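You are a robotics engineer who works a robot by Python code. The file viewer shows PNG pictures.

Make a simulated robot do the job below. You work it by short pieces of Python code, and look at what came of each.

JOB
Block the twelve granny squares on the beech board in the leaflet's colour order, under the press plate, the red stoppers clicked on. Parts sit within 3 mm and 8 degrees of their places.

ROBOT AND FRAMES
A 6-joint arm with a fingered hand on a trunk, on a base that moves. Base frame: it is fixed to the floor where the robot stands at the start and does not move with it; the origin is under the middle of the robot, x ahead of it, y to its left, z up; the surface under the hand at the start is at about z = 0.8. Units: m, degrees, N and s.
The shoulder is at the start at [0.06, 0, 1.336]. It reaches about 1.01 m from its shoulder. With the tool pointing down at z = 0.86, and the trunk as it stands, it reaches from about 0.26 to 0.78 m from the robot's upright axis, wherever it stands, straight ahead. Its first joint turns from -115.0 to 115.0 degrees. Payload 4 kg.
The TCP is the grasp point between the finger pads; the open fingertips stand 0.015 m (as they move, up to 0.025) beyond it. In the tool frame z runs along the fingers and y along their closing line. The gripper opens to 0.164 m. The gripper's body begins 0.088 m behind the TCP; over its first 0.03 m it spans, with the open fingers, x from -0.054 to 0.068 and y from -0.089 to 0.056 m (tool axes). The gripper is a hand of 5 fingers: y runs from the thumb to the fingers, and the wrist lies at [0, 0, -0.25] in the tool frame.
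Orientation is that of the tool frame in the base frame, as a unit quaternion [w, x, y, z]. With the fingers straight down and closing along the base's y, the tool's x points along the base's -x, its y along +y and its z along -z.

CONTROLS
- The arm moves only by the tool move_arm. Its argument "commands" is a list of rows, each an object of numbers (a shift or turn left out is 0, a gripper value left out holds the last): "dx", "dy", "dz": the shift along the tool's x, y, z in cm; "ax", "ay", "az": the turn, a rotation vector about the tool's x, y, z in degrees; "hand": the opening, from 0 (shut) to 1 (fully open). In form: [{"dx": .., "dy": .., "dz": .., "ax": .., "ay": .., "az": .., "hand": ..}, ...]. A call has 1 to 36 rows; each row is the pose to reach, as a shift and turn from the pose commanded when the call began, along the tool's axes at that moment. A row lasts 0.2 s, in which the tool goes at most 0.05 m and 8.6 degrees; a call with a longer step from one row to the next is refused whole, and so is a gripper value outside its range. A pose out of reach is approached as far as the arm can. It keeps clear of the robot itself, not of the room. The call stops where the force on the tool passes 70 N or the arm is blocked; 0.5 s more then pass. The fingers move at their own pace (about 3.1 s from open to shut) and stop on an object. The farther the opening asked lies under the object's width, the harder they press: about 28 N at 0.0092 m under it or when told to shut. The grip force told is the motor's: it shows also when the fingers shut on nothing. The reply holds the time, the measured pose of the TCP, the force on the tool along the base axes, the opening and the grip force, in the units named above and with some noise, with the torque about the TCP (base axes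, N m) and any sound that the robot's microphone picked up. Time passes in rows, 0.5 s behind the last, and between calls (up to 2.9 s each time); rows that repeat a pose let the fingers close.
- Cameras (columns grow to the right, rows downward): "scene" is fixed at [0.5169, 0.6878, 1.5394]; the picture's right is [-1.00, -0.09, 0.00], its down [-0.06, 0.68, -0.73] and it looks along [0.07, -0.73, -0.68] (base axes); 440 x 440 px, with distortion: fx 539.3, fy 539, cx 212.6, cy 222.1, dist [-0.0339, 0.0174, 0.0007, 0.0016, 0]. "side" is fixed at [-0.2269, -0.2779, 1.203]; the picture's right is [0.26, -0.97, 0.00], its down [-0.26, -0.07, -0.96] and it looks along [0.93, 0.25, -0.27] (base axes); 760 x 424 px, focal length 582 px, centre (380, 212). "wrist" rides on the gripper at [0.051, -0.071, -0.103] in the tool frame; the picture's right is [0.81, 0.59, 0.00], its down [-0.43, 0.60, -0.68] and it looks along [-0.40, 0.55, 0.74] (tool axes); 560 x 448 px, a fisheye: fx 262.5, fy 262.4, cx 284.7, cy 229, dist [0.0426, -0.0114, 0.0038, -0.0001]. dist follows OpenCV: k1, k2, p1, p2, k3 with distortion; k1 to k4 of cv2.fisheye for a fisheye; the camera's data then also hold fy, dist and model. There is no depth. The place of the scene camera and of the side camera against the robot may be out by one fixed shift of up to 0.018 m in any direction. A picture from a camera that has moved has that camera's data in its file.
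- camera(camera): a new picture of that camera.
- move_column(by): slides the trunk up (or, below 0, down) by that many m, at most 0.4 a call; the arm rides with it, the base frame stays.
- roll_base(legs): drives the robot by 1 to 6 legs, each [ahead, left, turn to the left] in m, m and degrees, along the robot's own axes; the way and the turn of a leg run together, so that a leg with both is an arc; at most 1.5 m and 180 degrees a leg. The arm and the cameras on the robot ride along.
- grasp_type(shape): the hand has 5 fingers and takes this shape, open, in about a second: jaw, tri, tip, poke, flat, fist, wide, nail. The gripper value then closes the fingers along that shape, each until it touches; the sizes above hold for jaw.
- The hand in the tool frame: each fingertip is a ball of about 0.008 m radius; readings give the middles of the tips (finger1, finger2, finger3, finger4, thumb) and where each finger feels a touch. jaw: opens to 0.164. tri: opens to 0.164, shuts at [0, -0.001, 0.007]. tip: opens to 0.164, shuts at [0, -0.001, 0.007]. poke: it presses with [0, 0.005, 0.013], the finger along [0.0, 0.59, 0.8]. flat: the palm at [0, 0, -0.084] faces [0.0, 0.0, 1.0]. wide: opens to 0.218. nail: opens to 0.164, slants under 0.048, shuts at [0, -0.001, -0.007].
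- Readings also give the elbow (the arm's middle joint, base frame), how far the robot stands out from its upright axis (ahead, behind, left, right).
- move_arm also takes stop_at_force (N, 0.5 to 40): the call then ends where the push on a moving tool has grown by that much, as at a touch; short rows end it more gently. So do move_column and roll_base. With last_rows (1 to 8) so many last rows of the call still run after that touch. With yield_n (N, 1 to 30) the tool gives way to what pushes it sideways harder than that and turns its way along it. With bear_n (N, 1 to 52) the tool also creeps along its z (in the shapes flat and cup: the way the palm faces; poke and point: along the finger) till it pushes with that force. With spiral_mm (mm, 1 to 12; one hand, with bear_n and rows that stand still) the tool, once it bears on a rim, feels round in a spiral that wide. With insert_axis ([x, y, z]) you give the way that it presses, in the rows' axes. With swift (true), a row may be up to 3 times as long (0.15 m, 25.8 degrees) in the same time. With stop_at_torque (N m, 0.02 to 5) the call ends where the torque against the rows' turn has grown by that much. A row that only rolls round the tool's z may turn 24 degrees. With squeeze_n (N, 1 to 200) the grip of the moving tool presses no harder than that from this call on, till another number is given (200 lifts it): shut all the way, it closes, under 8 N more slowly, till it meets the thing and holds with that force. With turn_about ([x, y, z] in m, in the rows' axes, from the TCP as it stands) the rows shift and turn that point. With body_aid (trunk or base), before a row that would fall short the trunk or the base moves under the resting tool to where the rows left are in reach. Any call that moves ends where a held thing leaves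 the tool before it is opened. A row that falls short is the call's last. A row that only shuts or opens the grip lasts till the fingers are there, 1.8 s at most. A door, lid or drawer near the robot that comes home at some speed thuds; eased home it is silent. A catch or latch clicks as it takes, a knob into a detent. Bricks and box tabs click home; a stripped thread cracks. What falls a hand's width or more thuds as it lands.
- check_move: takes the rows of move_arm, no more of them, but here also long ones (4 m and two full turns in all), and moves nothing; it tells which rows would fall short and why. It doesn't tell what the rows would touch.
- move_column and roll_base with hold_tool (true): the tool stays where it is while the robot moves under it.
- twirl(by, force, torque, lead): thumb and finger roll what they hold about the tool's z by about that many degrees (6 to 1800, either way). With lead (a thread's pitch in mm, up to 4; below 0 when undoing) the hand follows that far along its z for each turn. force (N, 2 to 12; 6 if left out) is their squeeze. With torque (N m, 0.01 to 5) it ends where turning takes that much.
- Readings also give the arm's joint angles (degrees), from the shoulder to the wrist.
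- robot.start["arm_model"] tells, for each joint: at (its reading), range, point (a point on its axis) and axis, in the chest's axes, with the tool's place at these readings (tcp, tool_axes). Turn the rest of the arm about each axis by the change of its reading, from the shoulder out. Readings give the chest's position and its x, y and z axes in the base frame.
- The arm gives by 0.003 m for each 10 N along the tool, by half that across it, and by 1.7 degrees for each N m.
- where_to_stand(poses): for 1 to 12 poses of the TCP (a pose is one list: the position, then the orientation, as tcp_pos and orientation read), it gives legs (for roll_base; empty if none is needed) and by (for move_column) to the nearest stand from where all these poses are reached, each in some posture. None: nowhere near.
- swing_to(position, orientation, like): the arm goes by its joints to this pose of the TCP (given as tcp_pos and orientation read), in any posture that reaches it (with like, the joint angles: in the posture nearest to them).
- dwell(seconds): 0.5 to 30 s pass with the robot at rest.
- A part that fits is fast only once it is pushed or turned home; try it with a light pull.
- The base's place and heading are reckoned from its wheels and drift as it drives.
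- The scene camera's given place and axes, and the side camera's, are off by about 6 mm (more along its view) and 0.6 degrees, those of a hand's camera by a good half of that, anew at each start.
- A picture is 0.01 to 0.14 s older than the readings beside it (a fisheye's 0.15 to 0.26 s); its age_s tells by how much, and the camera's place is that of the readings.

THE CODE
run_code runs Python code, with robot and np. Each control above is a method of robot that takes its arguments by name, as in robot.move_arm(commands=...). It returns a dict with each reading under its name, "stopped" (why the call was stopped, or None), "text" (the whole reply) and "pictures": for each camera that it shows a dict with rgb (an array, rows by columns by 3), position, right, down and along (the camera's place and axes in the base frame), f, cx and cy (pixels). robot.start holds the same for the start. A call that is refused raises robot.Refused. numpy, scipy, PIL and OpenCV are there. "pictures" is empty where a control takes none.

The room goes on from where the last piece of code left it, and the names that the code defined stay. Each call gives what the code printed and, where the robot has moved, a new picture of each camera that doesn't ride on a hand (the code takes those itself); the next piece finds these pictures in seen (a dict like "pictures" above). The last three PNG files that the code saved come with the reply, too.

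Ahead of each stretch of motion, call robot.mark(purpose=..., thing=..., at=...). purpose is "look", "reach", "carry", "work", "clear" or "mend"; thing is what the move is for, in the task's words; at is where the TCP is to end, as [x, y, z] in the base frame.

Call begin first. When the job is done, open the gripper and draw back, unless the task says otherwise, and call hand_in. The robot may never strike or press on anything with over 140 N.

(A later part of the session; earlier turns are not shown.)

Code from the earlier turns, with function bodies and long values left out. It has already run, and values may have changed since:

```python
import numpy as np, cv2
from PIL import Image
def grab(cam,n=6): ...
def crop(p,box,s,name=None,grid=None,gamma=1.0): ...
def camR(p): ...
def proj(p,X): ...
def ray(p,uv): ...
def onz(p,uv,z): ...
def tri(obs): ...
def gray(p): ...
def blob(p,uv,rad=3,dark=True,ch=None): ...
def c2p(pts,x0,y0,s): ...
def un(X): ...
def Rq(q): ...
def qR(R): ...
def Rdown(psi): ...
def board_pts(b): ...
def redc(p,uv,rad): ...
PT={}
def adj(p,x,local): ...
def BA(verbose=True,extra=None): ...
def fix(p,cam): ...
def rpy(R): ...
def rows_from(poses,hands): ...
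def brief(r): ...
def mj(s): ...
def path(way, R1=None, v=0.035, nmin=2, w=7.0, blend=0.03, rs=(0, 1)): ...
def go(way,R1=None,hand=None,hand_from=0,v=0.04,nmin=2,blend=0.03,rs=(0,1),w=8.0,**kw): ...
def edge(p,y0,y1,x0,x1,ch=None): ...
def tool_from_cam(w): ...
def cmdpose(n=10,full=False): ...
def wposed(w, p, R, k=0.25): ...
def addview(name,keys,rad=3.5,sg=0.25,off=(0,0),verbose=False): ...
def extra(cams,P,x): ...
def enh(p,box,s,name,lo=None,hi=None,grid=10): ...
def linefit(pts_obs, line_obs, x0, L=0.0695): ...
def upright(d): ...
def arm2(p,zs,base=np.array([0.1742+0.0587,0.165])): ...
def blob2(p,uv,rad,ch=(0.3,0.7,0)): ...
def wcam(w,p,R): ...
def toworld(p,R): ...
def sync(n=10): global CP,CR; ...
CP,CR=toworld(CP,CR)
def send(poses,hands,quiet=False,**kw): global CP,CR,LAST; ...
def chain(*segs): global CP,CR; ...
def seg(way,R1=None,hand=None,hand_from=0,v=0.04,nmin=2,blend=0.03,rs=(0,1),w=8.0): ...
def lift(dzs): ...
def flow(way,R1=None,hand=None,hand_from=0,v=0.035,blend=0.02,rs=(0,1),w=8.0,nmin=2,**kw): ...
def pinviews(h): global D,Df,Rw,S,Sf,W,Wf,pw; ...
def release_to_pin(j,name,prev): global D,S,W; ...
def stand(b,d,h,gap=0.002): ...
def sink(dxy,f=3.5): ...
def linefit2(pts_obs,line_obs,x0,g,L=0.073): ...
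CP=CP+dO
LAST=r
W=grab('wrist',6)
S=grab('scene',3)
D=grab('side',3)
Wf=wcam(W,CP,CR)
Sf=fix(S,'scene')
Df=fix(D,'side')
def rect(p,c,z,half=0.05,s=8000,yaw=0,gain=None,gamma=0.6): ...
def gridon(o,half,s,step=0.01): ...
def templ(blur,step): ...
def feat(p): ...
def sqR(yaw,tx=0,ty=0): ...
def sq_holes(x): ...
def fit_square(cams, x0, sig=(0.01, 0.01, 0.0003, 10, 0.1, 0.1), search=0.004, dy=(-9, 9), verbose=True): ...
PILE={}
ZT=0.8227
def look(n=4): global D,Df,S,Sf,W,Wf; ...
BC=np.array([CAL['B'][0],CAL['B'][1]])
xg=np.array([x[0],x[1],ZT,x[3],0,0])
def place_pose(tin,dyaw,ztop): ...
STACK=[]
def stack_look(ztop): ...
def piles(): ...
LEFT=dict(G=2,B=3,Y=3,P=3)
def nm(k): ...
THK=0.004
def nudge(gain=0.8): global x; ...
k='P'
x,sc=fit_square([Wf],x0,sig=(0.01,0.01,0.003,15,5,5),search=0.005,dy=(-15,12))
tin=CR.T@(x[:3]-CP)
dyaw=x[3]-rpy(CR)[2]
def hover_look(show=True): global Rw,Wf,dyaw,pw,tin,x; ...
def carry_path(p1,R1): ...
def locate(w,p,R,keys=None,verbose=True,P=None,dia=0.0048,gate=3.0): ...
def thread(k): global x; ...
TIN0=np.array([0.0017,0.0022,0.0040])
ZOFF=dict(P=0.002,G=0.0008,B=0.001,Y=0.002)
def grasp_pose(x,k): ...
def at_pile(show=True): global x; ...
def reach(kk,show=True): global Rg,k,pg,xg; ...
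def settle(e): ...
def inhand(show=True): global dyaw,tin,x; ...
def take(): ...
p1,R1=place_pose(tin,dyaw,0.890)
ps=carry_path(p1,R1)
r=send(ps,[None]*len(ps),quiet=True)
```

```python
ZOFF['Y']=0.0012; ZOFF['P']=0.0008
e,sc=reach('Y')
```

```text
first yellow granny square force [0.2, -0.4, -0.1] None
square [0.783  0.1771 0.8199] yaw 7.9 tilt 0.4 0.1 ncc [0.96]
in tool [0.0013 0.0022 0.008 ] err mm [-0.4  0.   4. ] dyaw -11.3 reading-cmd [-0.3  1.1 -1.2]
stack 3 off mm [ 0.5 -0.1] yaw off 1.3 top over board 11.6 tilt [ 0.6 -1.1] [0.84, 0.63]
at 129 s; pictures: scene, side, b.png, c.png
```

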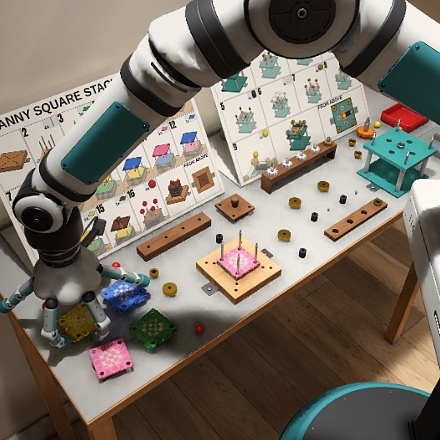

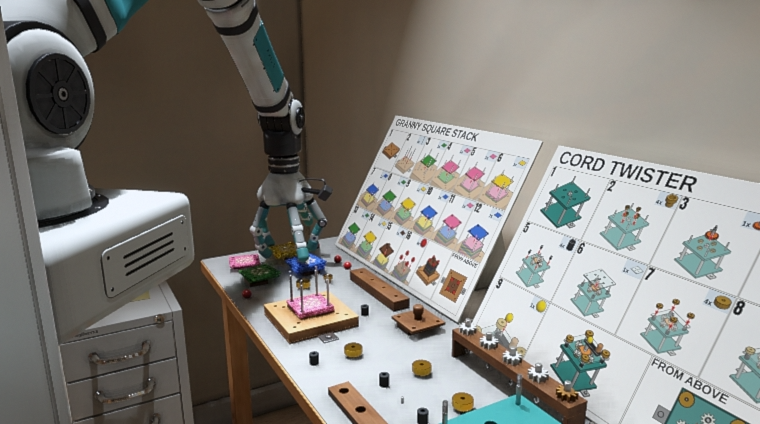

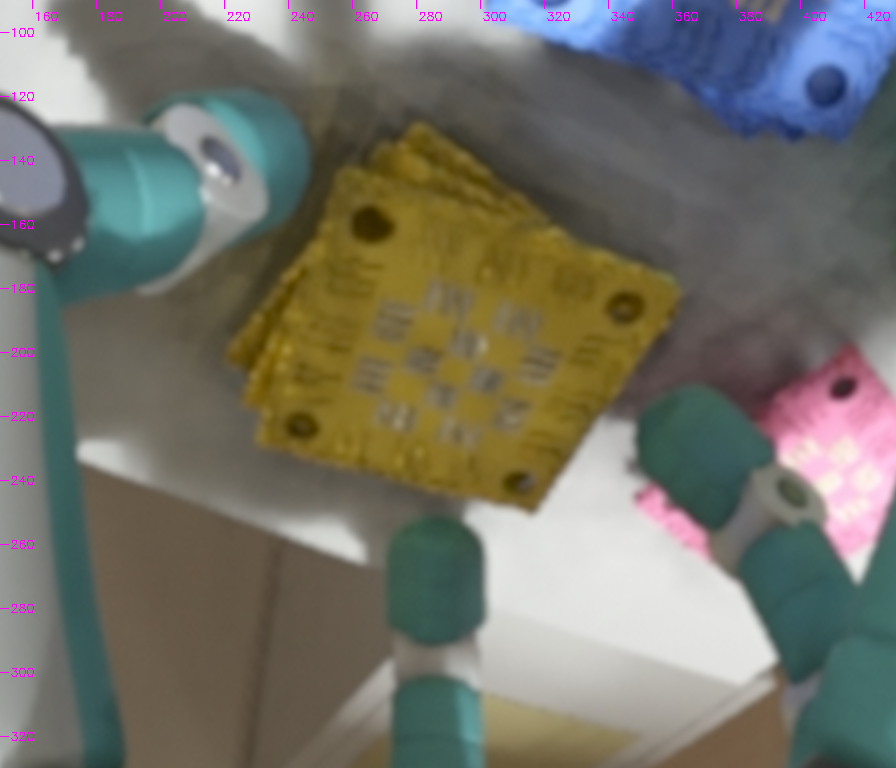

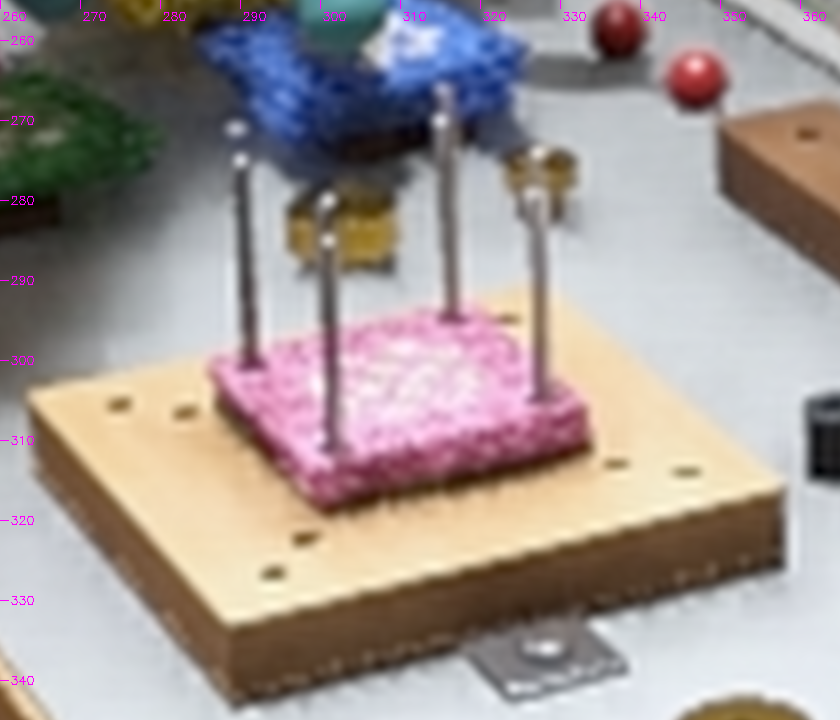

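```python
look(5)
for cams in ([Wf],[Sf],[Wf,Sf]):
    xx,sc=fit_square(cams,np.r_[x[:2],0.8215,x[3],0,0],sig=(0.01,0.01,0.004,10,0.5,0.5),search=0.003)
print(CP,LAST['tcp_pos'],LAST.get('tips'))
print(LAST['text'])
crop(S,(0,250,180,390),5,'a.png',10,0.7); crop(D,(220,195,360,295),7,'b.png',10,0.7); crop(W,(0,0,560,448),1.8,'c.png',40,0.7)
```

```text
square [0.783  0.1771 0.8199] yaw 7.9 tilt 0.4 0.1 ncc [0.96]
square [0.7933 0.1576 0.7948] yaw 5.1 tilt -4.3 -2.7 ncc [0.55]
square [0.783  0.1764 0.8208] yaw 7.5 tilt -0.4 -0.3 ncc [0.96, 0.46]
[0.785  0.1754 0.8279] [0.7847, 0.1765, 0.8267] None
time: 129.0
tcp_pos: [0.7847, 0.1765, 0.8267]
orientation: [0.0, -0.167, 0.986, 0.001]
force: [0.2, -0.4, -0.1]
torque: [-0.01, 0.0, 0.01]
width: 0.073
finger_force: 0.1
shape: tri
fingertips: [[0.1134, -0.0367, -0.011], [0.0262, 0.0367, 0.0068], [-0.027, 0.0361, 0.0066], [-0.113, -0.0368, -0.0112], [-0.0001, -0.0452, 0.0062]]
joint angles: [-1.0, 51.6, 0.0, 86.4, 0.1, 41.8, -108.3]
elbow: [0.4834, 0.1725, 1.3514]
joints allow a turn about the tool's z of: [280.0, -60.0]
trunk travel left (down, up): [-0.694, 0.296]
robot x, y, heading: [0.1223, 0.1676, 0.1]
stands out: [0.792, 0.343, 0.32, 0.308]
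chest position: [0.1255, 0.167, 1.1657]
chest axes: [[1.0, -0.001, -0.0022], [0.001, 1.0, -0.0009], [0.0022, 0.0009, 1.0]]
at 129 s; pictures: a.png, b.png, c.png
```

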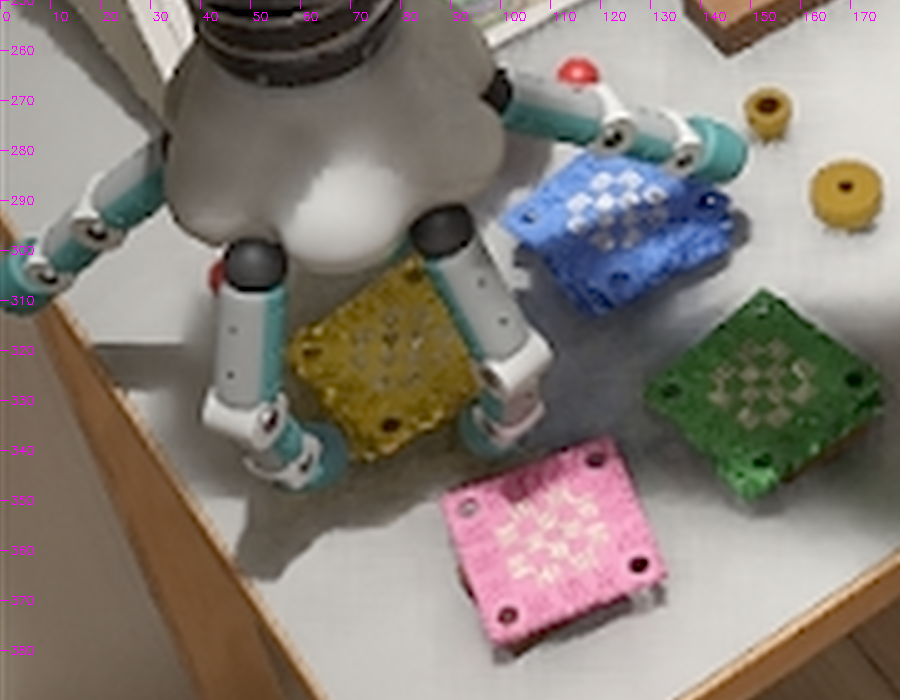

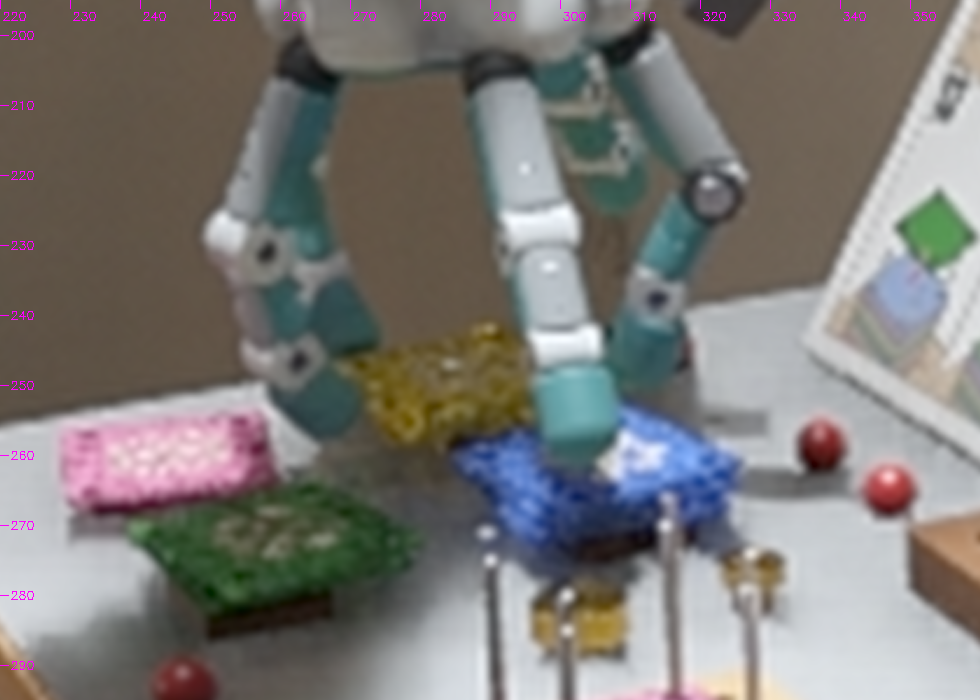

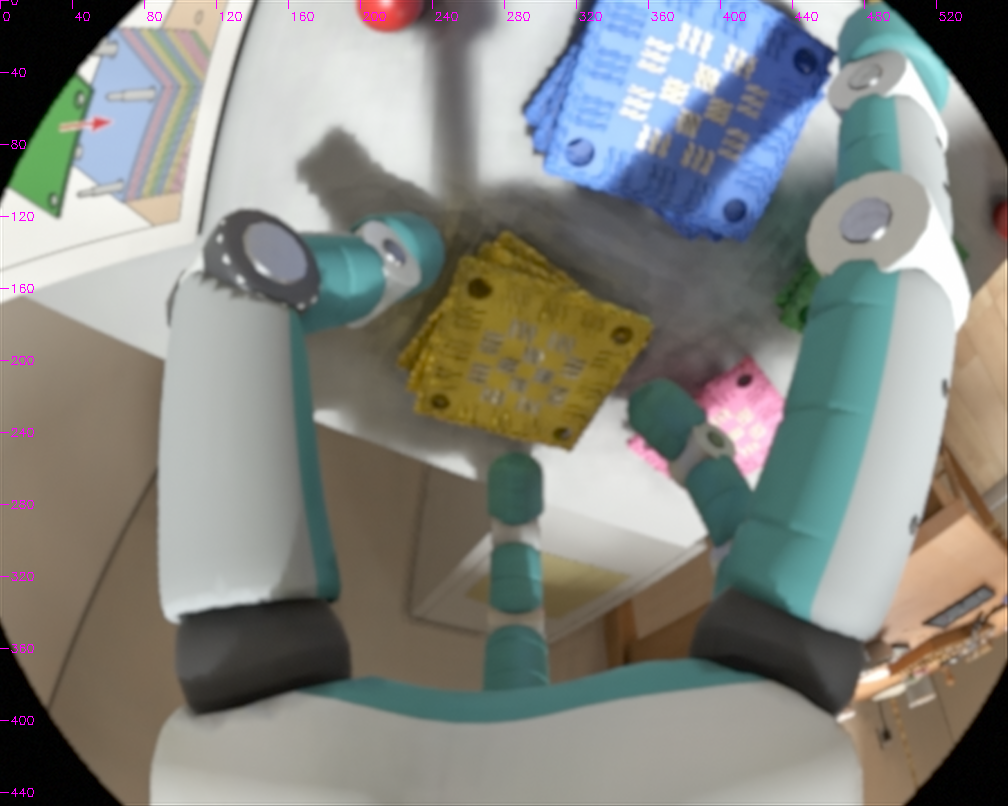

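```python
xb,sc=fit_square([Wf],PILE['B'],sig=(0.01,0.01,0.004,10,0.5,0.5),search=0.003)
xb,sc=fit_square([Wf,Sf,Df],PILE['B'],sig=(0.01,0.01,0.004,10,0.5,0.5),search=0.003)
o=crop(W,(200,110,390,270),5,None,20,0.7)
xx,sc=fit_square([Wf],np.r_[x[:2],0.8215,x[3],0,0],sig=(0.01,0.01,0.004,10,0.5,0.5),search=0.003)
for X in list(sq_holes(xx)):
    q=(proj(Wf,X)[0]-[200,110])*5; cv2.drawMarker(o,(int(q[0]),int(q[1])),(255,255,255),0,10,1)
Image.fromarray(o).save('a.png')
```

```text
square [0.7246 0.1133 0.8202] yaw 12.8 tilt -0.3 -0.6 ncc [0.89]
square [0.7252 0.113  0.8222] yaw 12.6 tilt -0.5 -2.8 ncc [0.88, 0.86, 0.45]
square [0.783  0.1771 0.8199] yaw 7.9 tilt 0.4 0.1 ncc [0.96]
at 129 s; pictures: a.png
```

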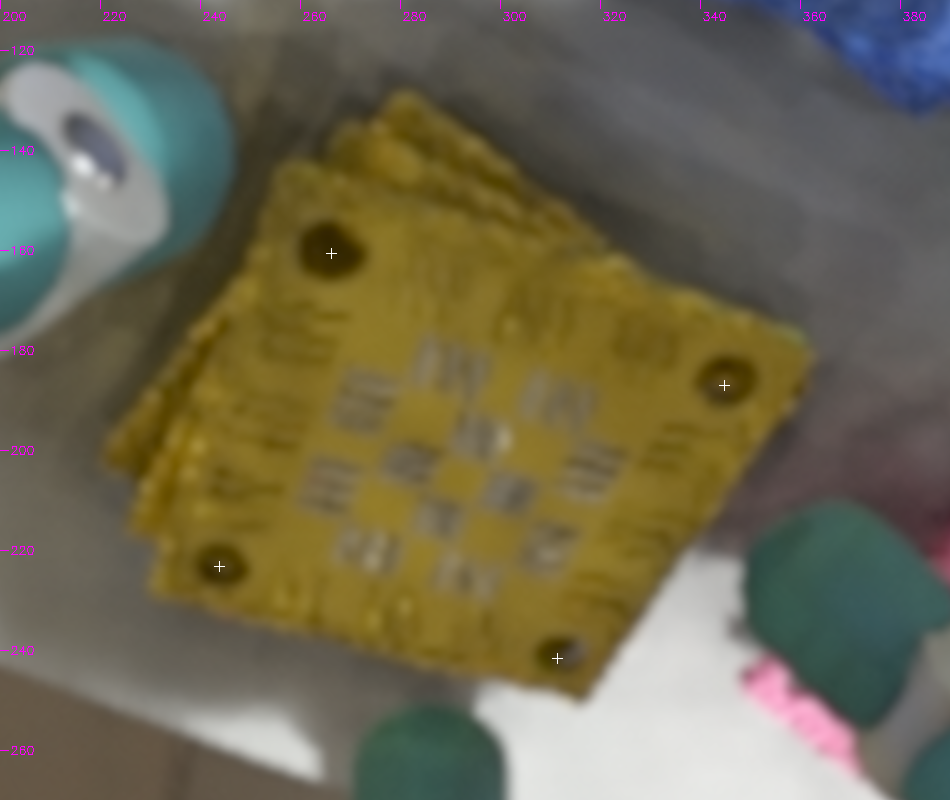

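```python
print({k_:np.round(v,4) for k_,v in PT.items() if 'ball' in k_})
IDLE=[np.array([s*r_*np.cos(np.radians(18)),-r_*np.sin(np.radians(18)),z_]) for s in (1,-1) for r_,z_ in ((0.119,-0.011),(0.113,-0.006),(0.107,-0.001),(0.100,0.0035))]
OTHER={'brass wheel':(0.645,0.098,0.014,0.813),'brass bush':(0.68,0.06,0.008,0.815)}
def boxd(p,c,yaw,h,ztop):
    a=np.radians(yaw+45); d=p[:2]-c[:2]; u=np.abs([d[0]*np.cos(a)+d[1]*np.sin(a),-d[0]*np.sin(a)+d[1]*np.cos(a)])-h
    q=np.r_[u,p[2]-ztop]; return np.linalg.norm(np.maximum(q,0))+min(q.max(),0)
def clear_idle(p,R,kk,left,yaws):
    out={}
    for t in IDLE:
        q=p+R@t
        for c in PILE:
            if c==kk: continue
            ds=[boxd(q,PILE[c],yaws[c]-9*i,0.028,ZT-THK*(3-left[c]+i)) for i in range(left[c])]+[boxd(q,PILE[c],45,0.017,ZT-3*THK)]
            out[c]=min(out.get(c,9),min(ds)-0.008)
        for b in range(4): out['ball%d'%b]=min(out.get('ball%d'%b,9),np.linalg.norm(q-PT['ball%d'%b])-0.016)
        for n_,(ox,oy,orad,oz) in OTHER.items(): out[n_]=min(out.get(n_,9),np.hypot(max(np.hypot(q[0]-ox,q[1]-oy)-orad,0),max(q[2]-oz,0))-0.008)
        out['leaf']=min(out.get('leaf',9),(0.53+0.57*(q[2]-0.807)-(q[0]*0.70-q[1]*0.714))*0.87-0.008)
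    return {a:round(b*1000,1) for a,b in out.items() if b<0.008}
left=dict(LEFT); yaws={c:PILE[c][3] for c in PILE}
for kk in 'YBGYBPBGY':
    print(kk,left,'yaw %.1f'%yaws[kk])
    for n90 in (0,-1,-2):
        for d in (9,11,14):
            R=Rdown(yaws[kk]+d+90*n90); p=np.r_[PILE[kk][:2],ZT-THK*(3-left[kk])]-R@TIN0
            print('   psi %.0f'%(yaws[kk]+d+90*n90),clear_idle(p,R,kk,left,yaws))
    left[kk]-=1; yaws[kk]-=9
```

```text
{'ball0': array([0.5893, 0.1668, 0.8084]), 'ball1': array([0.7555, 0.0429, 0.8084]), 'ball2': array([0.7849, 0.0722, 0.8084]), 'ball3': array([0.854 , 0.1433, 0.8084])}
Y {'G': 2, 'B': 3, 'Y': 3, 'P': 1} yaw 8.2
   psi 17 {'B': np.float64(-7.5)}
   psi 19 {'B': np.float64(-7.5)}
   psi 22 {'B': np.float64(-7.5)}
   psi -73 {'P': np.float64(0.5), 'ball2': np.float64(-0.1)}
   psi -71 {'P': np.float64(0.5), 'ball2': np.float64(-0.9)}
   psi -68 {'P': np.float64(0.5), 'ball2': np.float64(-0.5)}
   psi -163 {'G': np.float64(-3.5)}
   psi -161 {'G': np.float64(-3.5)}
   psi -158 {'G': np.float64(-3.5)}
B {'G': 2, 'B': 3, 'Y': 2, 'P': 1} yaw 12.8
   psi 22 {}
   psi 24 {}
   psi 27 {}
   psi -68 {'G': np.float64(-3.5)}
   psi -66 {'G': np.float64(-3.5)}
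   psi -63 {'G': np.float64(-3.5)}
   psi -158 {'Y': np.float64(-3.5), 'brass wheel': np.float64(7.0)}
   psi -156 {'Y': np.float64(-3.5), 'brass wheel': np.float64(6.0)}
   psi -153 {'Y': np.float64(-3.5), 'brass wheel': np.float64(4.9)}
G {'G': 2, 'B': 2, 'Y': 2, 'P': 1} yaw 9.7
   psi 19 {'Y': np.float64(-7.5)}
   psi 21 {'Y': np.float64(-7.5)}
   psi 24 {'Y': np.float64(-7.5)}
   psi -71 {'brass bush': np.float64(5.9)}
   psi -69 {'brass bush': np.float64(3.5)}
   psi -66 {'brass bush': np.float64(1.4)}
   psi -161 {'P': np.float64(-3.5)}
   psi -159 {'P': np.float64(-3.5)}
   psi -156 {'P': np.float64(-3.5)}
Y {'G': 1, 'B': 2, 'Y': 2, 'P': 1} yaw -0.8
   psi 8 {'B': np.float64(-2.5)}
   psi 10 {'B': np.float64(-5.7)}
   psi 13 {'B': np.float64(-7.5)}
   psi -82 {'P': np.float64(-3.5)}
   psi -80 {'P': np.float64(-3.5), 'ball2': np.float64(5.0)}
   psi -77 {'P': np.float64(-3.5), 'ball2': np.float64(0.7)}
   psi -172 {'G': np.float64(-3.5)}
   psi -170 {'G': np.float64(-3.5)}
   psi -167 {'G': np.float64(-3.5)}
B {'G': 1, 'B': 2, 'Y': 1, 'P': 1} yaw 3.8
   psi 13 {}
   psi 15 {}
   psi 18 {}
   psi -77 {'G': np.float64(-3.5)}
   psi -75 {'G': np.float64(-3.5)}
   psi -72 {'G': np.float64(-3.5)}
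   psi -167 {'Y': np.float64(-3.5)}
   psi -165 {'Y': np.float64(-3.5)}
   psi -162 {'Y': np.float64(-3.5)}
P {'G': 1, 'B': 1, 'Y': 1, 'P': 1} yaw -14.3
   psi -5 {'Y': np.float64(-0.3)}
   psi -3 {'Y': np.float64(2.8)}
   psi -0 {'Y': np.float64(7.2)}
   psi -95 {'G': np.float64(-2.1)}
   psi -93 {'G': np.float64(1.2)}
   psi -90 {'G': np.float64(6.1), 'B': np.float64(6.5)}
   psi -185 {}
   psi -183 {}
   psi -180 {}
B {'G': 1, 'B': 1, 'Y': 1, 'P': 0} yaw -5.2
   psi 4 {'brass wheel': np.float64(4.5), 'leaf': np.float64(2.9)}
   psi 6 {'brass wheel': np.float64(6.8), 'leaf': np.float64(4.8)}
   psi 9 {'leaf': np.float64(7.9)}
   psi -86 {'G': np.float64(-1.3)}
   psi -84 {'G': np.float64(-4.5)}
   psi -81 {'G': np.float64(-7.5)}
   psi -176 {'Y': np.float64(2.6)}
   psi -174 {'Y': np.float64(-0.7)}
   psi -171 {'Y': np.float64(-5.8)}
G {'G': 1, 'B': 0, 'Y': 1, 'P': 0} yaw 0.7
   psi 10 {'Y': np.float64(-7.5)}
   psi 12 {'Y': np.float64(-7.5)}
   psi 15 {'Y': np.float64(-7.5)}
   psi -80 {'brass wheel': np.float64(-0.3)}
   psi -78 {'brass wheel': np.float64(0.8)}
   psi -75 {'brass wheel': np.float64(3.1)}
   psi -170 {'P': np.float64(5.7)}
   psi -168 {'P': np.float64(4.1)}
   psi -165 {'P': np.float64(1.5)}
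Y {'G': 0, 'B': 0, 'Y': 1, 'P': 0} yaw -9.8
   psi -1 {'leaf': np.float64(2.8)}
   psi 1 {'leaf': np.float64(4.5)}
   psi 4 {'leaf': np.float64(7.2)}
   psi -91 {}
   psi -89 {}
   psi -86 {'P': np.float64(7.1)}
   psi -181 {}
   psi -179 {'G': np.float64(6.8)}
   psi -176 {'G': np.float64(1.9)}
at 129 s; pictures: none, as the robot has not moved
```

```python
from scipy.spatial.transform import Rotation as Rot
def Ry(d): return Rot.from_euler('y',d,degrees=True).as_matrix()
Rt=Rdown(x[3]+11)@Ry(4.2); tt=np.array([0.0017,0.0022,0.0037]); pt=x[:3]-Rt@tt
print(pt, [np.round(pt+Rt@t,4) for t in (IDLE[3],IDLE[7])])
r=send([(0.5*(CP+pt),Rdown(x[3]+11)@Ry(2.5)),(pt,Rt)],[None]*2,quiet=True); print(r['force'])
ZOFF['Y']=-0.0028
e,sc=at_pile()
```

```text
[0.7856 0.1756 0.8235] [array([0.7056, 0.1156, 0.8269]), array([0.8851, 0.177 , 0.813 ])]
[0.0, 0.3, 0.0]
square [0.7832 0.1749 0.8198] yaw 10.1 tilt -7.2 -7.5 ncc [0.47]
in tool [0.0022 0.     0.0038] err mm [ 0.5 -2.2 -0.2] dyaw -8.7 reading-cmd [-0.9  1.9  0.8]
at 130 s; pictures: scene, side, b.png
```

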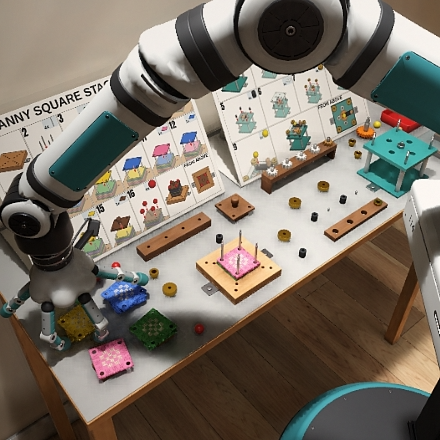

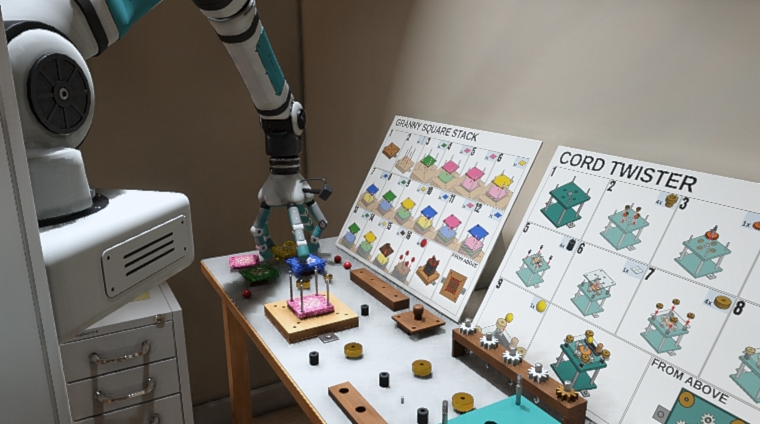

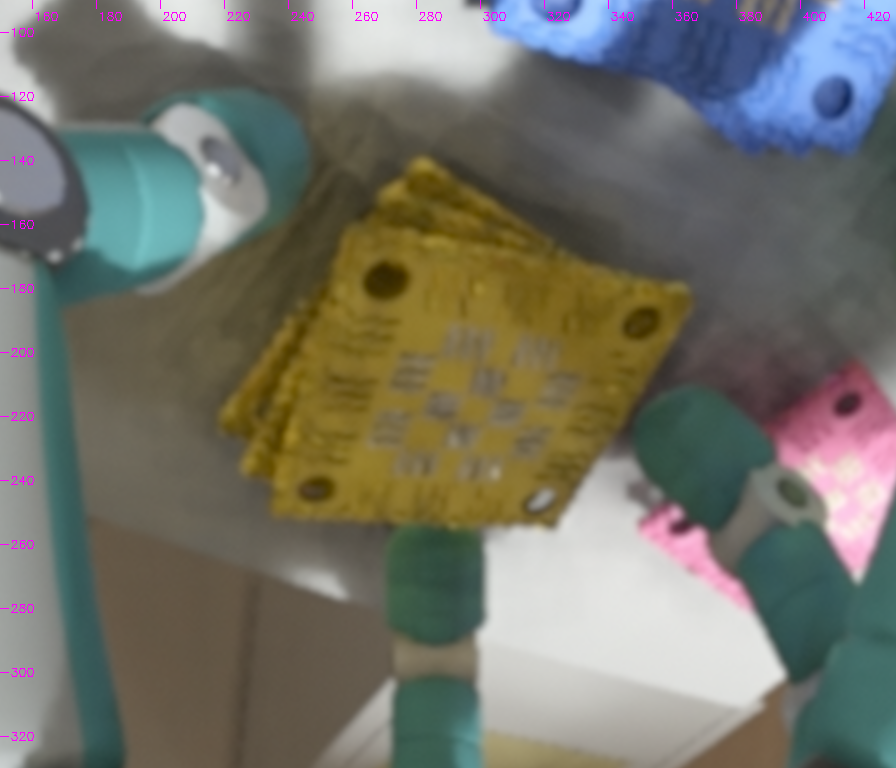

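```python
look(5)
best=None
for tx in (-15,-8,0,8,15):
    for ty in (-15,-8,0,8,15):
        xx,sc=fit_square([Wf],[0.784,0.177,0.8195,8,tx,ty],sig=(0.01,0.01,0.004,10,15,15),search=0.003,dy=(-3,3),verbose=False)
        if best is None or sc[0]>best[1]: best=(xx,sc[0])
print(best, CR.T@(best[0][:3]-CP))
print(LAST['text'])
crop(S,(20,270,160,390),7,'a.png',10,0.6); crop(D,(240,215,340,285),10,'b.png',10,0.6); crop(W,(190,110,410,300),4.5,'c.png',20,0.6)
```

```text
(array([ 0.7812,  0.1805,  0.823 , 10.3806, -6.417 , -6.5387]), 0.95) [0.0025 0.0061 0.0006]
time: 129.8
tcp_pos: [0.7847, 0.1775, 0.8243]
orientation: [-0.036, -0.167, 0.985, -0.005]
force: [0.0, 0.3, 0.0]
torque: [-0.03, 0.01, 0.0]
width: 0.073
finger_force: 0.0
shape: tri
fingertips: [[0.1134, -0.0367, -0.011], [0.0262, 0.0367, 0.0068], [-0.027, 0.0361, 0.0066], [-0.113, -0.0368, -0.0112], [-0.0001, -0.0452, 0.0062]]
joint angles: [-1.6, 54.4, 0.0, 81.8, -1.7, 47.7, -106.5]
elbow: [0.4917, 0.1724, 1.3399]
joints allow a turn about the tool's z of: [270.0, -60.0]
trunk travel left (down, up): [-0.694, 0.296]
robot x, y, heading: [0.1223, 0.1676, 0.1]
stands out: [0.793, 0.343, 0.32, 0.308]
chest position: [0.1255, 0.1671, 1.1657]
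chest axes: [[1.0, -0.0011, -0.0022], [0.0011, 1.0, -0.0009], [0.0022, 0.0009, 1.0]]
at 130 s; pictures: a.png, b.png, c.png
```

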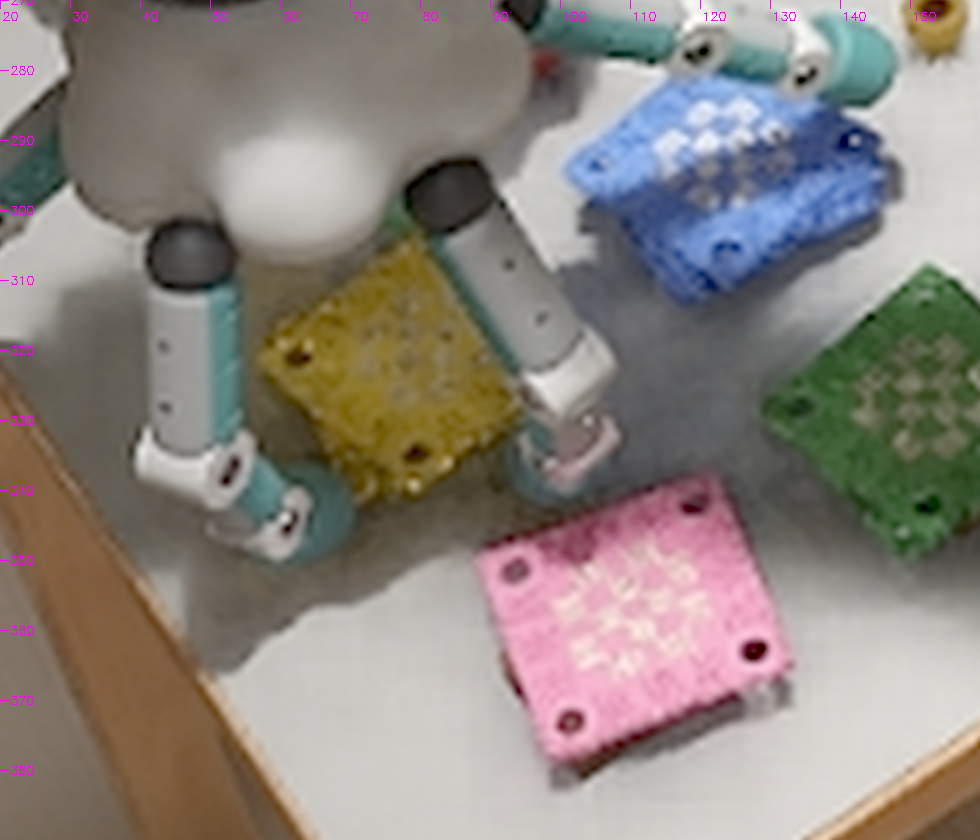

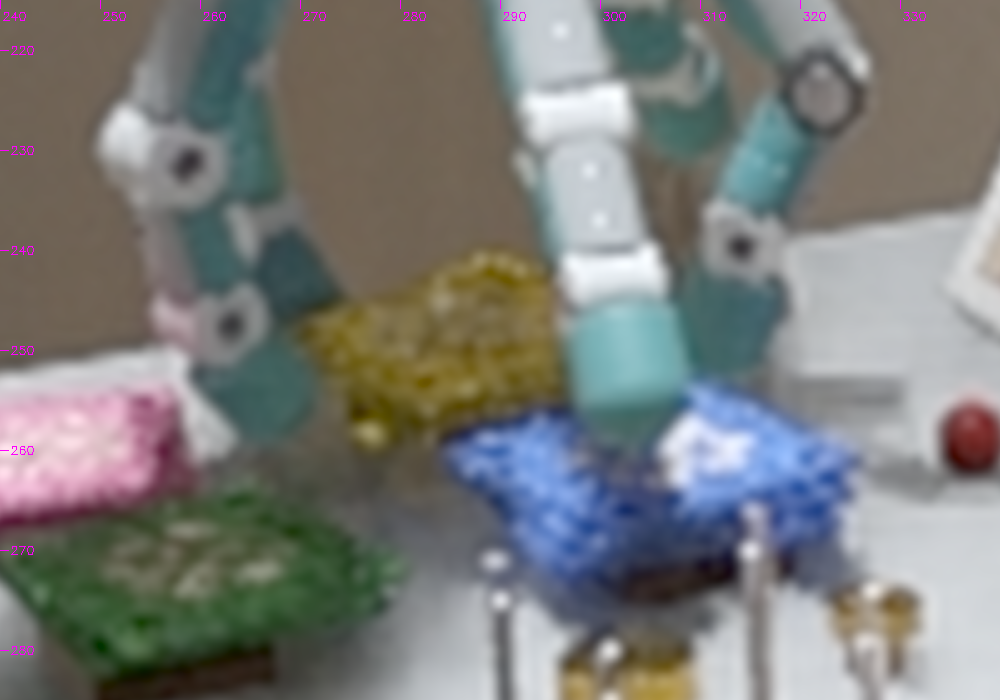

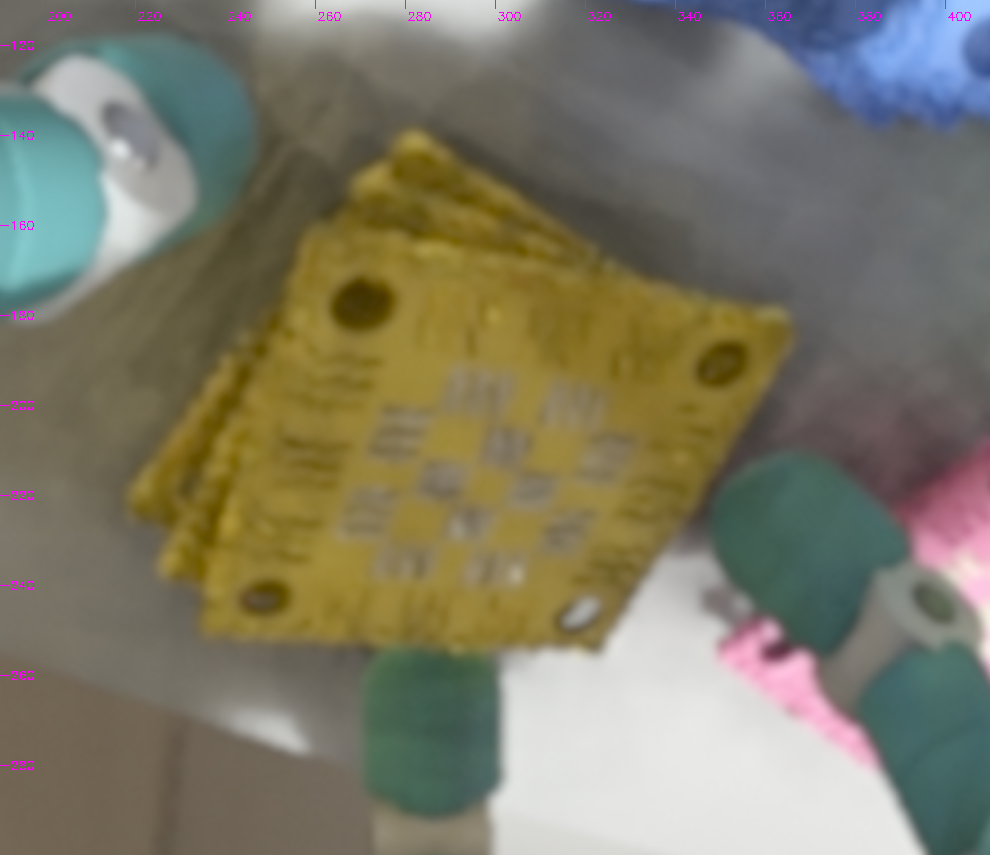

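```python
W0=wcam(W,np.array([0.785,0.1754,0.8279]),Rdown(19.17))
lay={}
for nme,z,pts in (('top',0.8199,[(255,142.6),(229.6,228),(316,250),(363,180)]),('2nd',0.8159,[(267,135.5),(226,215)]),('3rd',0.8119,[(280,128),(220.6,201)])):
    Q=np.array([onz(W0,np.array(u,float),z) for u in pts]).reshape(-1,3); d=Q[1,:2]-Q[0,:2]; L=np.linalg.norm(d); d/=L
    c=0.5*(Q[0,:2]+Q[1,:2])+0.028*np.array([-d[1],d[0]]); print(nme,Q[:,:2].round(4).tolist(),'edge',round(L,4),'yaw',np.degrees(np.arctan2(d[1],d[0]))-45,'centre',c)
    lay[nme]=(c,np.degrees(np.arctan2(d[1],d[0]))-45,z)
print(sqR(10.4,-6.4,-6.5)[:,2])
for nme,t in (('f2',[0.0262,0.0367,0.0068]),('f3',[-0.027,0.0361,0.0066]),('th',[0,-0.0452,0.0062])):
    q=CP+CR@np.array(t); print(nme,q,[round(boxd(q,c,yw,0.028,z)*1000,1) for c,yw,z in lay.values()])
```

```text
top [[0.7889, 0.1371], [0.8219, 0.1819], [0.778, 0.2147], [0.7438, 0.1712]] edge 0.0557 yaw 8.649329654352734 centre [0.7828 0.1761]
2nd [[0.7833, 0.137], [0.8217, 0.1752]] edge 0.0542 yaw -0.16622906423167194 centre [0.7828 0.1759]
3rd [[0.7769, 0.1366], [0.8224, 0.1675]] edge 0.055 yaw -10.761478907154519 centre [0.7839 0.1752]
[-0.1125  0.1115  0.9874]
f2 [0.7485 0.2017 0.8186] [np.float64(14.8), np.float64(14.7), np.float64(15.4)]
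f3 [0.7989 0.2183 0.8149] [np.float64(15.5), np.float64(13.3), np.float64(9.1)]
th [0.7997 0.1327 0.8173] [np.float64(11.4), np.float64(14.7), np.float64(17.0)]
at 130 s; pictures: none, as the robot has not moved
```

```python
xY=np.array([0.783,0.1771,0.8199,7.9,0,0])
Rg=Rdown(xY[3]+10.5-90)@Ry(-0.8); pg=xY[:3]-Rg@TIN0
robot.mark(purpose='mend',thing='first yellow granny square',at=[float(v) for v in pg])
p0=CP.copy(); R0=CR.copy()
ps=[(p0+[0,0,0.002],R0),(p0+[0,0,0.006],Rdown(18.9)@Ry(3)),(p0+[0,0,0.016],Rdown(18.9)@Ry(1.5)),(p0+[-0.003,0.003,0.030],Rdown(17))]
N=11
for i in range(1,N+1):
    s=i/N; psi=17+(xY[3]+10.5-90-17)*s
    p=(1-s)*(p0+[-0.003,0.003,0.030])+s*(pg+[0,0,0.026])+np.sin(np.pi*s)*np.array([-0.008,0.008,0.018])
    ps.append((p,Rdown(psi)@Ry(-0.8*s)))
ps+= [(pg+[0,0,0.017],Rg),(pg+[0,0,0.012],Rg)]
r=send(ps,[0.45]*2+[0.48]*(len(ps)-2),quiet=True); print(r['force'],r['stopped'])
look(5)
x,sc=fit_square([Wf],xY,sig=(0.01,0.01,0.004,10,5,5),search=0.005); print('in tool',CR.T@(x[:3]-CP))
crop(W,(150,60,430,330),3.2,'b.png',20,0.7)
```

```text
[-0.3, 0.2, 0.2] None
square [0.7812 0.1763 0.8217] yaw 11.0 tilt 0.3 -0.7 ncc [0.95]
in tool [0.0017 0.0002 0.0142]
at 134 s; pictures: scene, side, b.png
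```

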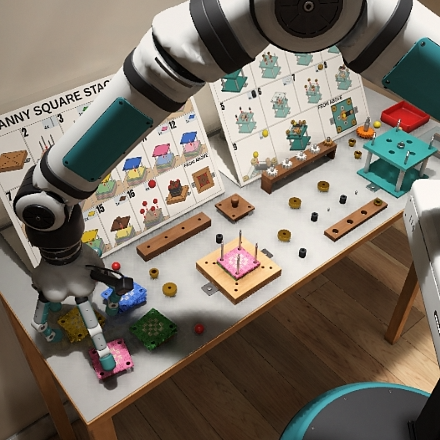

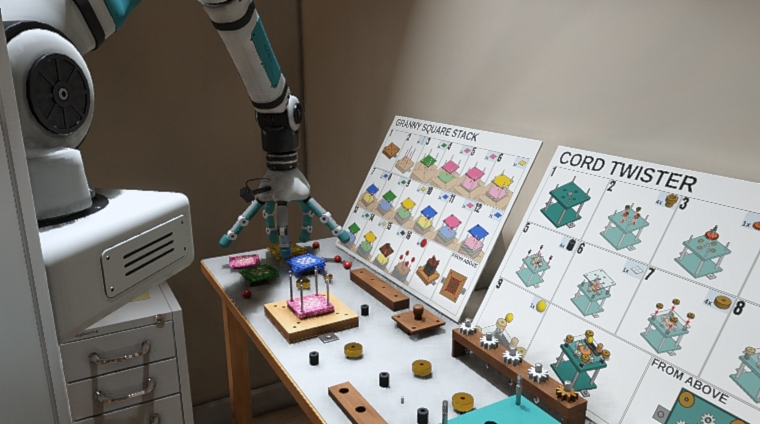

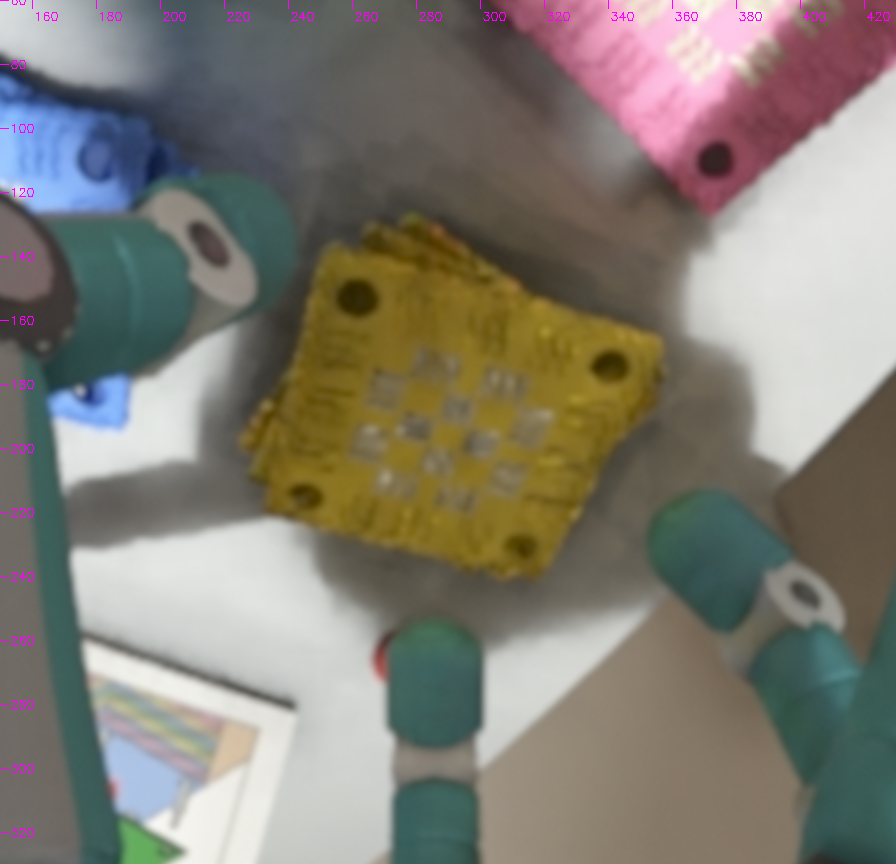

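```python
def descend(tilt=0,n90=0,dz=0.0):
    global xg,pg,Rg
    xg=x.copy(); xg[4:]=0
    Rg=Rdown(x[3]+11+90*n90)@Ry(tilt); pg=x[:3]-Rg@(TIN0+[0,0,dz])
    ps=path([pg],Rg,v=0.008,nmin=2)
    r=send(ps,[None]*len(ps),quiet=True); print('down',r['force'],len(ps))
    return check()
def check(show=True):
    global x
    look(4)
    x,sc=fit_square([Wf],xg,sig=(0.01,0.01,0.004,10,3,3),search=0.003); t=CR.T@(x[:3]-CP)
    print('in tool',t,'err mm',np.round((t-TIN0)*1000,1),'dyaw %.1f'%((x[3]-rpy(CR)[2]+45)%90-45),'reading-cmd',np.round((np.array(LAST['tcp_pos'])-CP)*1000,1))
    if show: crop(W,(150,90,430,330),3.2,'b.png',20,0.7)
    return t-TIN0,sc[0]
robot.mark(purpose='reach',thing='first yellow granny square',at=[0.7835,0.177,0.8257])
e,sc=descend(-0.8,-1)
crop(D,(200,205,380,295),5.5,'c.png',10,0.7)
```

```text
down [-0.1, 0.0, 0.2] 2
square [0.7813 0.1764 0.8223] yaw 11.2 tilt 0.5 -0.5 ncc [0.96]
in tool [0.0017 0.0023 0.0033] err mm [-0.   0.1 -0.7] dyaw -10.7 reading-cmd [-0.5  1.3 -0.9]
at 134 s; pictures: scene, side, b.png, c.png
```

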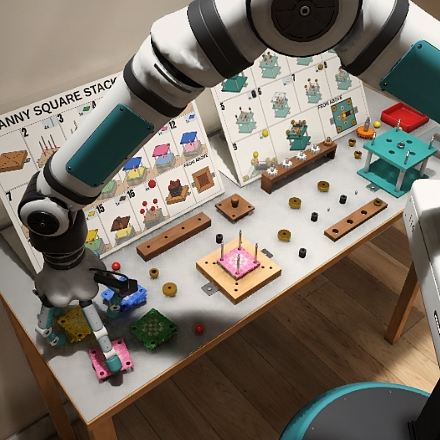

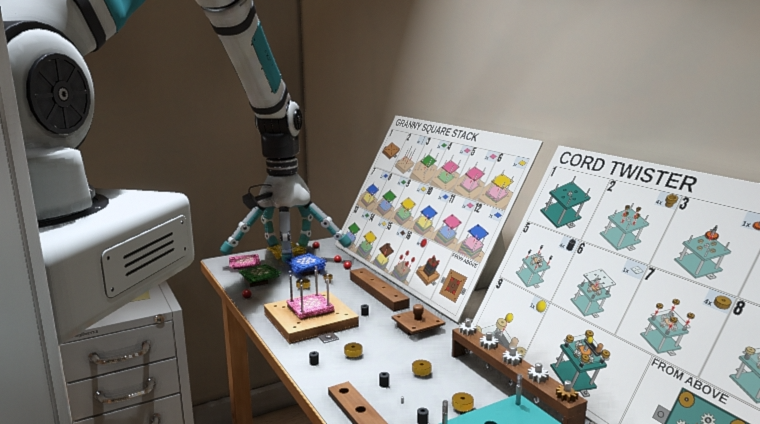

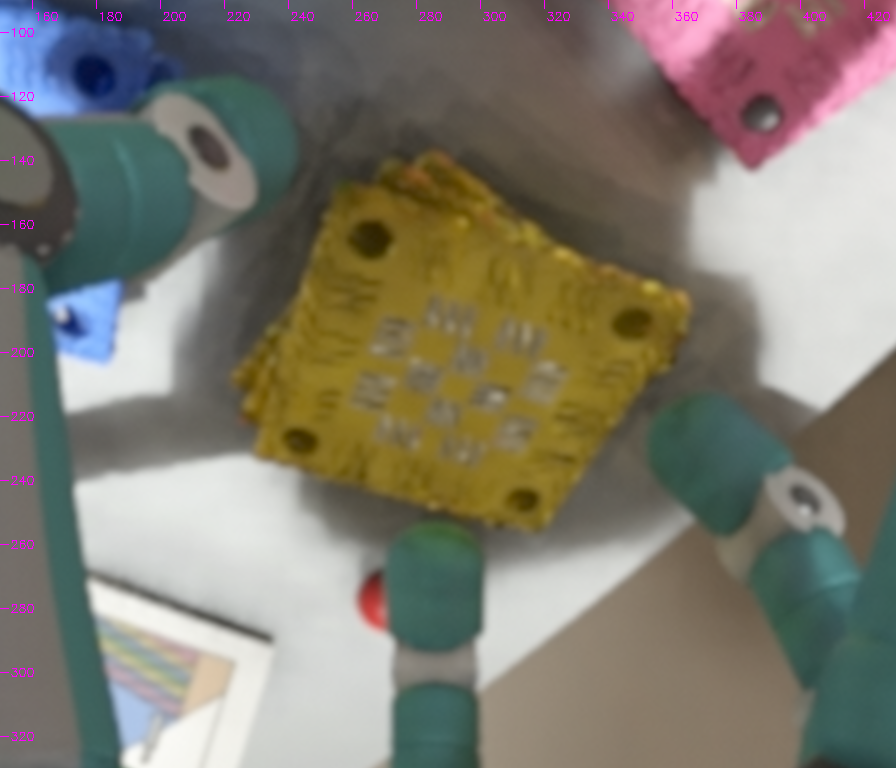

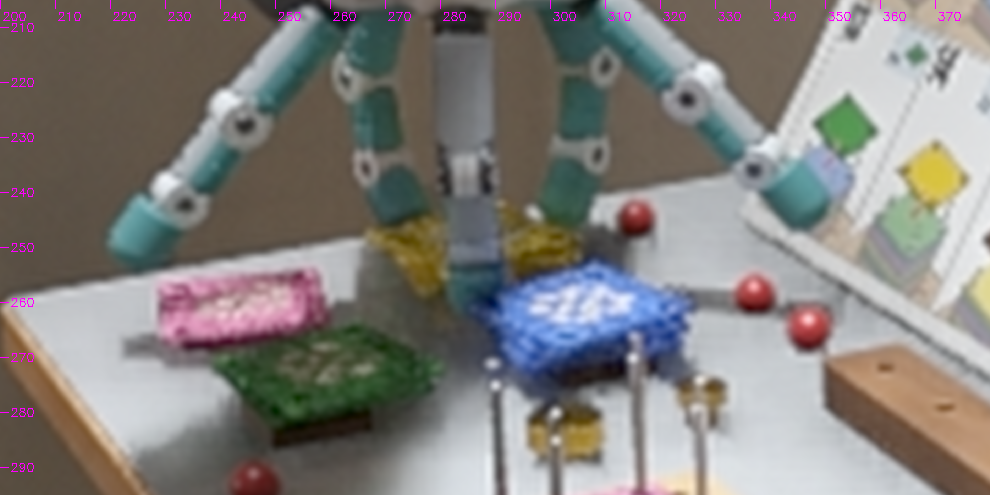

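```python
robot.mark(purpose='carry',thing=nm(k)+' onto the pins',at=[float(BC[0]),float(BC[1]),0.8415])
pz=CP+[0,0,0.001]
r=send([(pz,CR),(pz,CR)],[0.44,0.335],squeeze_n=3,quiet=True); print('grip',r['finger_force'],r['width'],r.get('touch'),r['fingertips'])
e,sc=check()
crop(D,(200,205,380,295),5.5,'c.png',10,0.7); print(LAST['fingertips'])
```

```text
grip 3.7 0.0587 [None, [0.0201, 0.0265, 0.0065], [-0.0145, 0.0246, 0.0072], None, [0.0026, -0.0306, 0.006]] [[0.108, -0.0354, -0.0059], [0.023, 0.0314, 0.0067], [-0.0201, 0.0283, 0.0057], [-0.1078, -0.0354, -0.0071], [0.0004, -0.0361, 0.006]]
square [0.7798 0.1781 0.8238] yaw 9.1 tilt -0.2 -0.1 ncc [0.96]
in tool [0.0038 0.0016 0.0028] err mm [ 2.1 -0.6 -1.2] dyaw -12.8 reading-cmd [-0.8  1.1 -0.5]
[[0.108, -0.0354, -0.0059], [0.023, 0.0314, 0.0067], [-0.0201, 0.0283, 0.0057], [-0.1078, -0.0354, -0.0071], [0.0004, -0.0361, 0.006]]
at 136 s; pictures: scene, side, b.png, c.png
```

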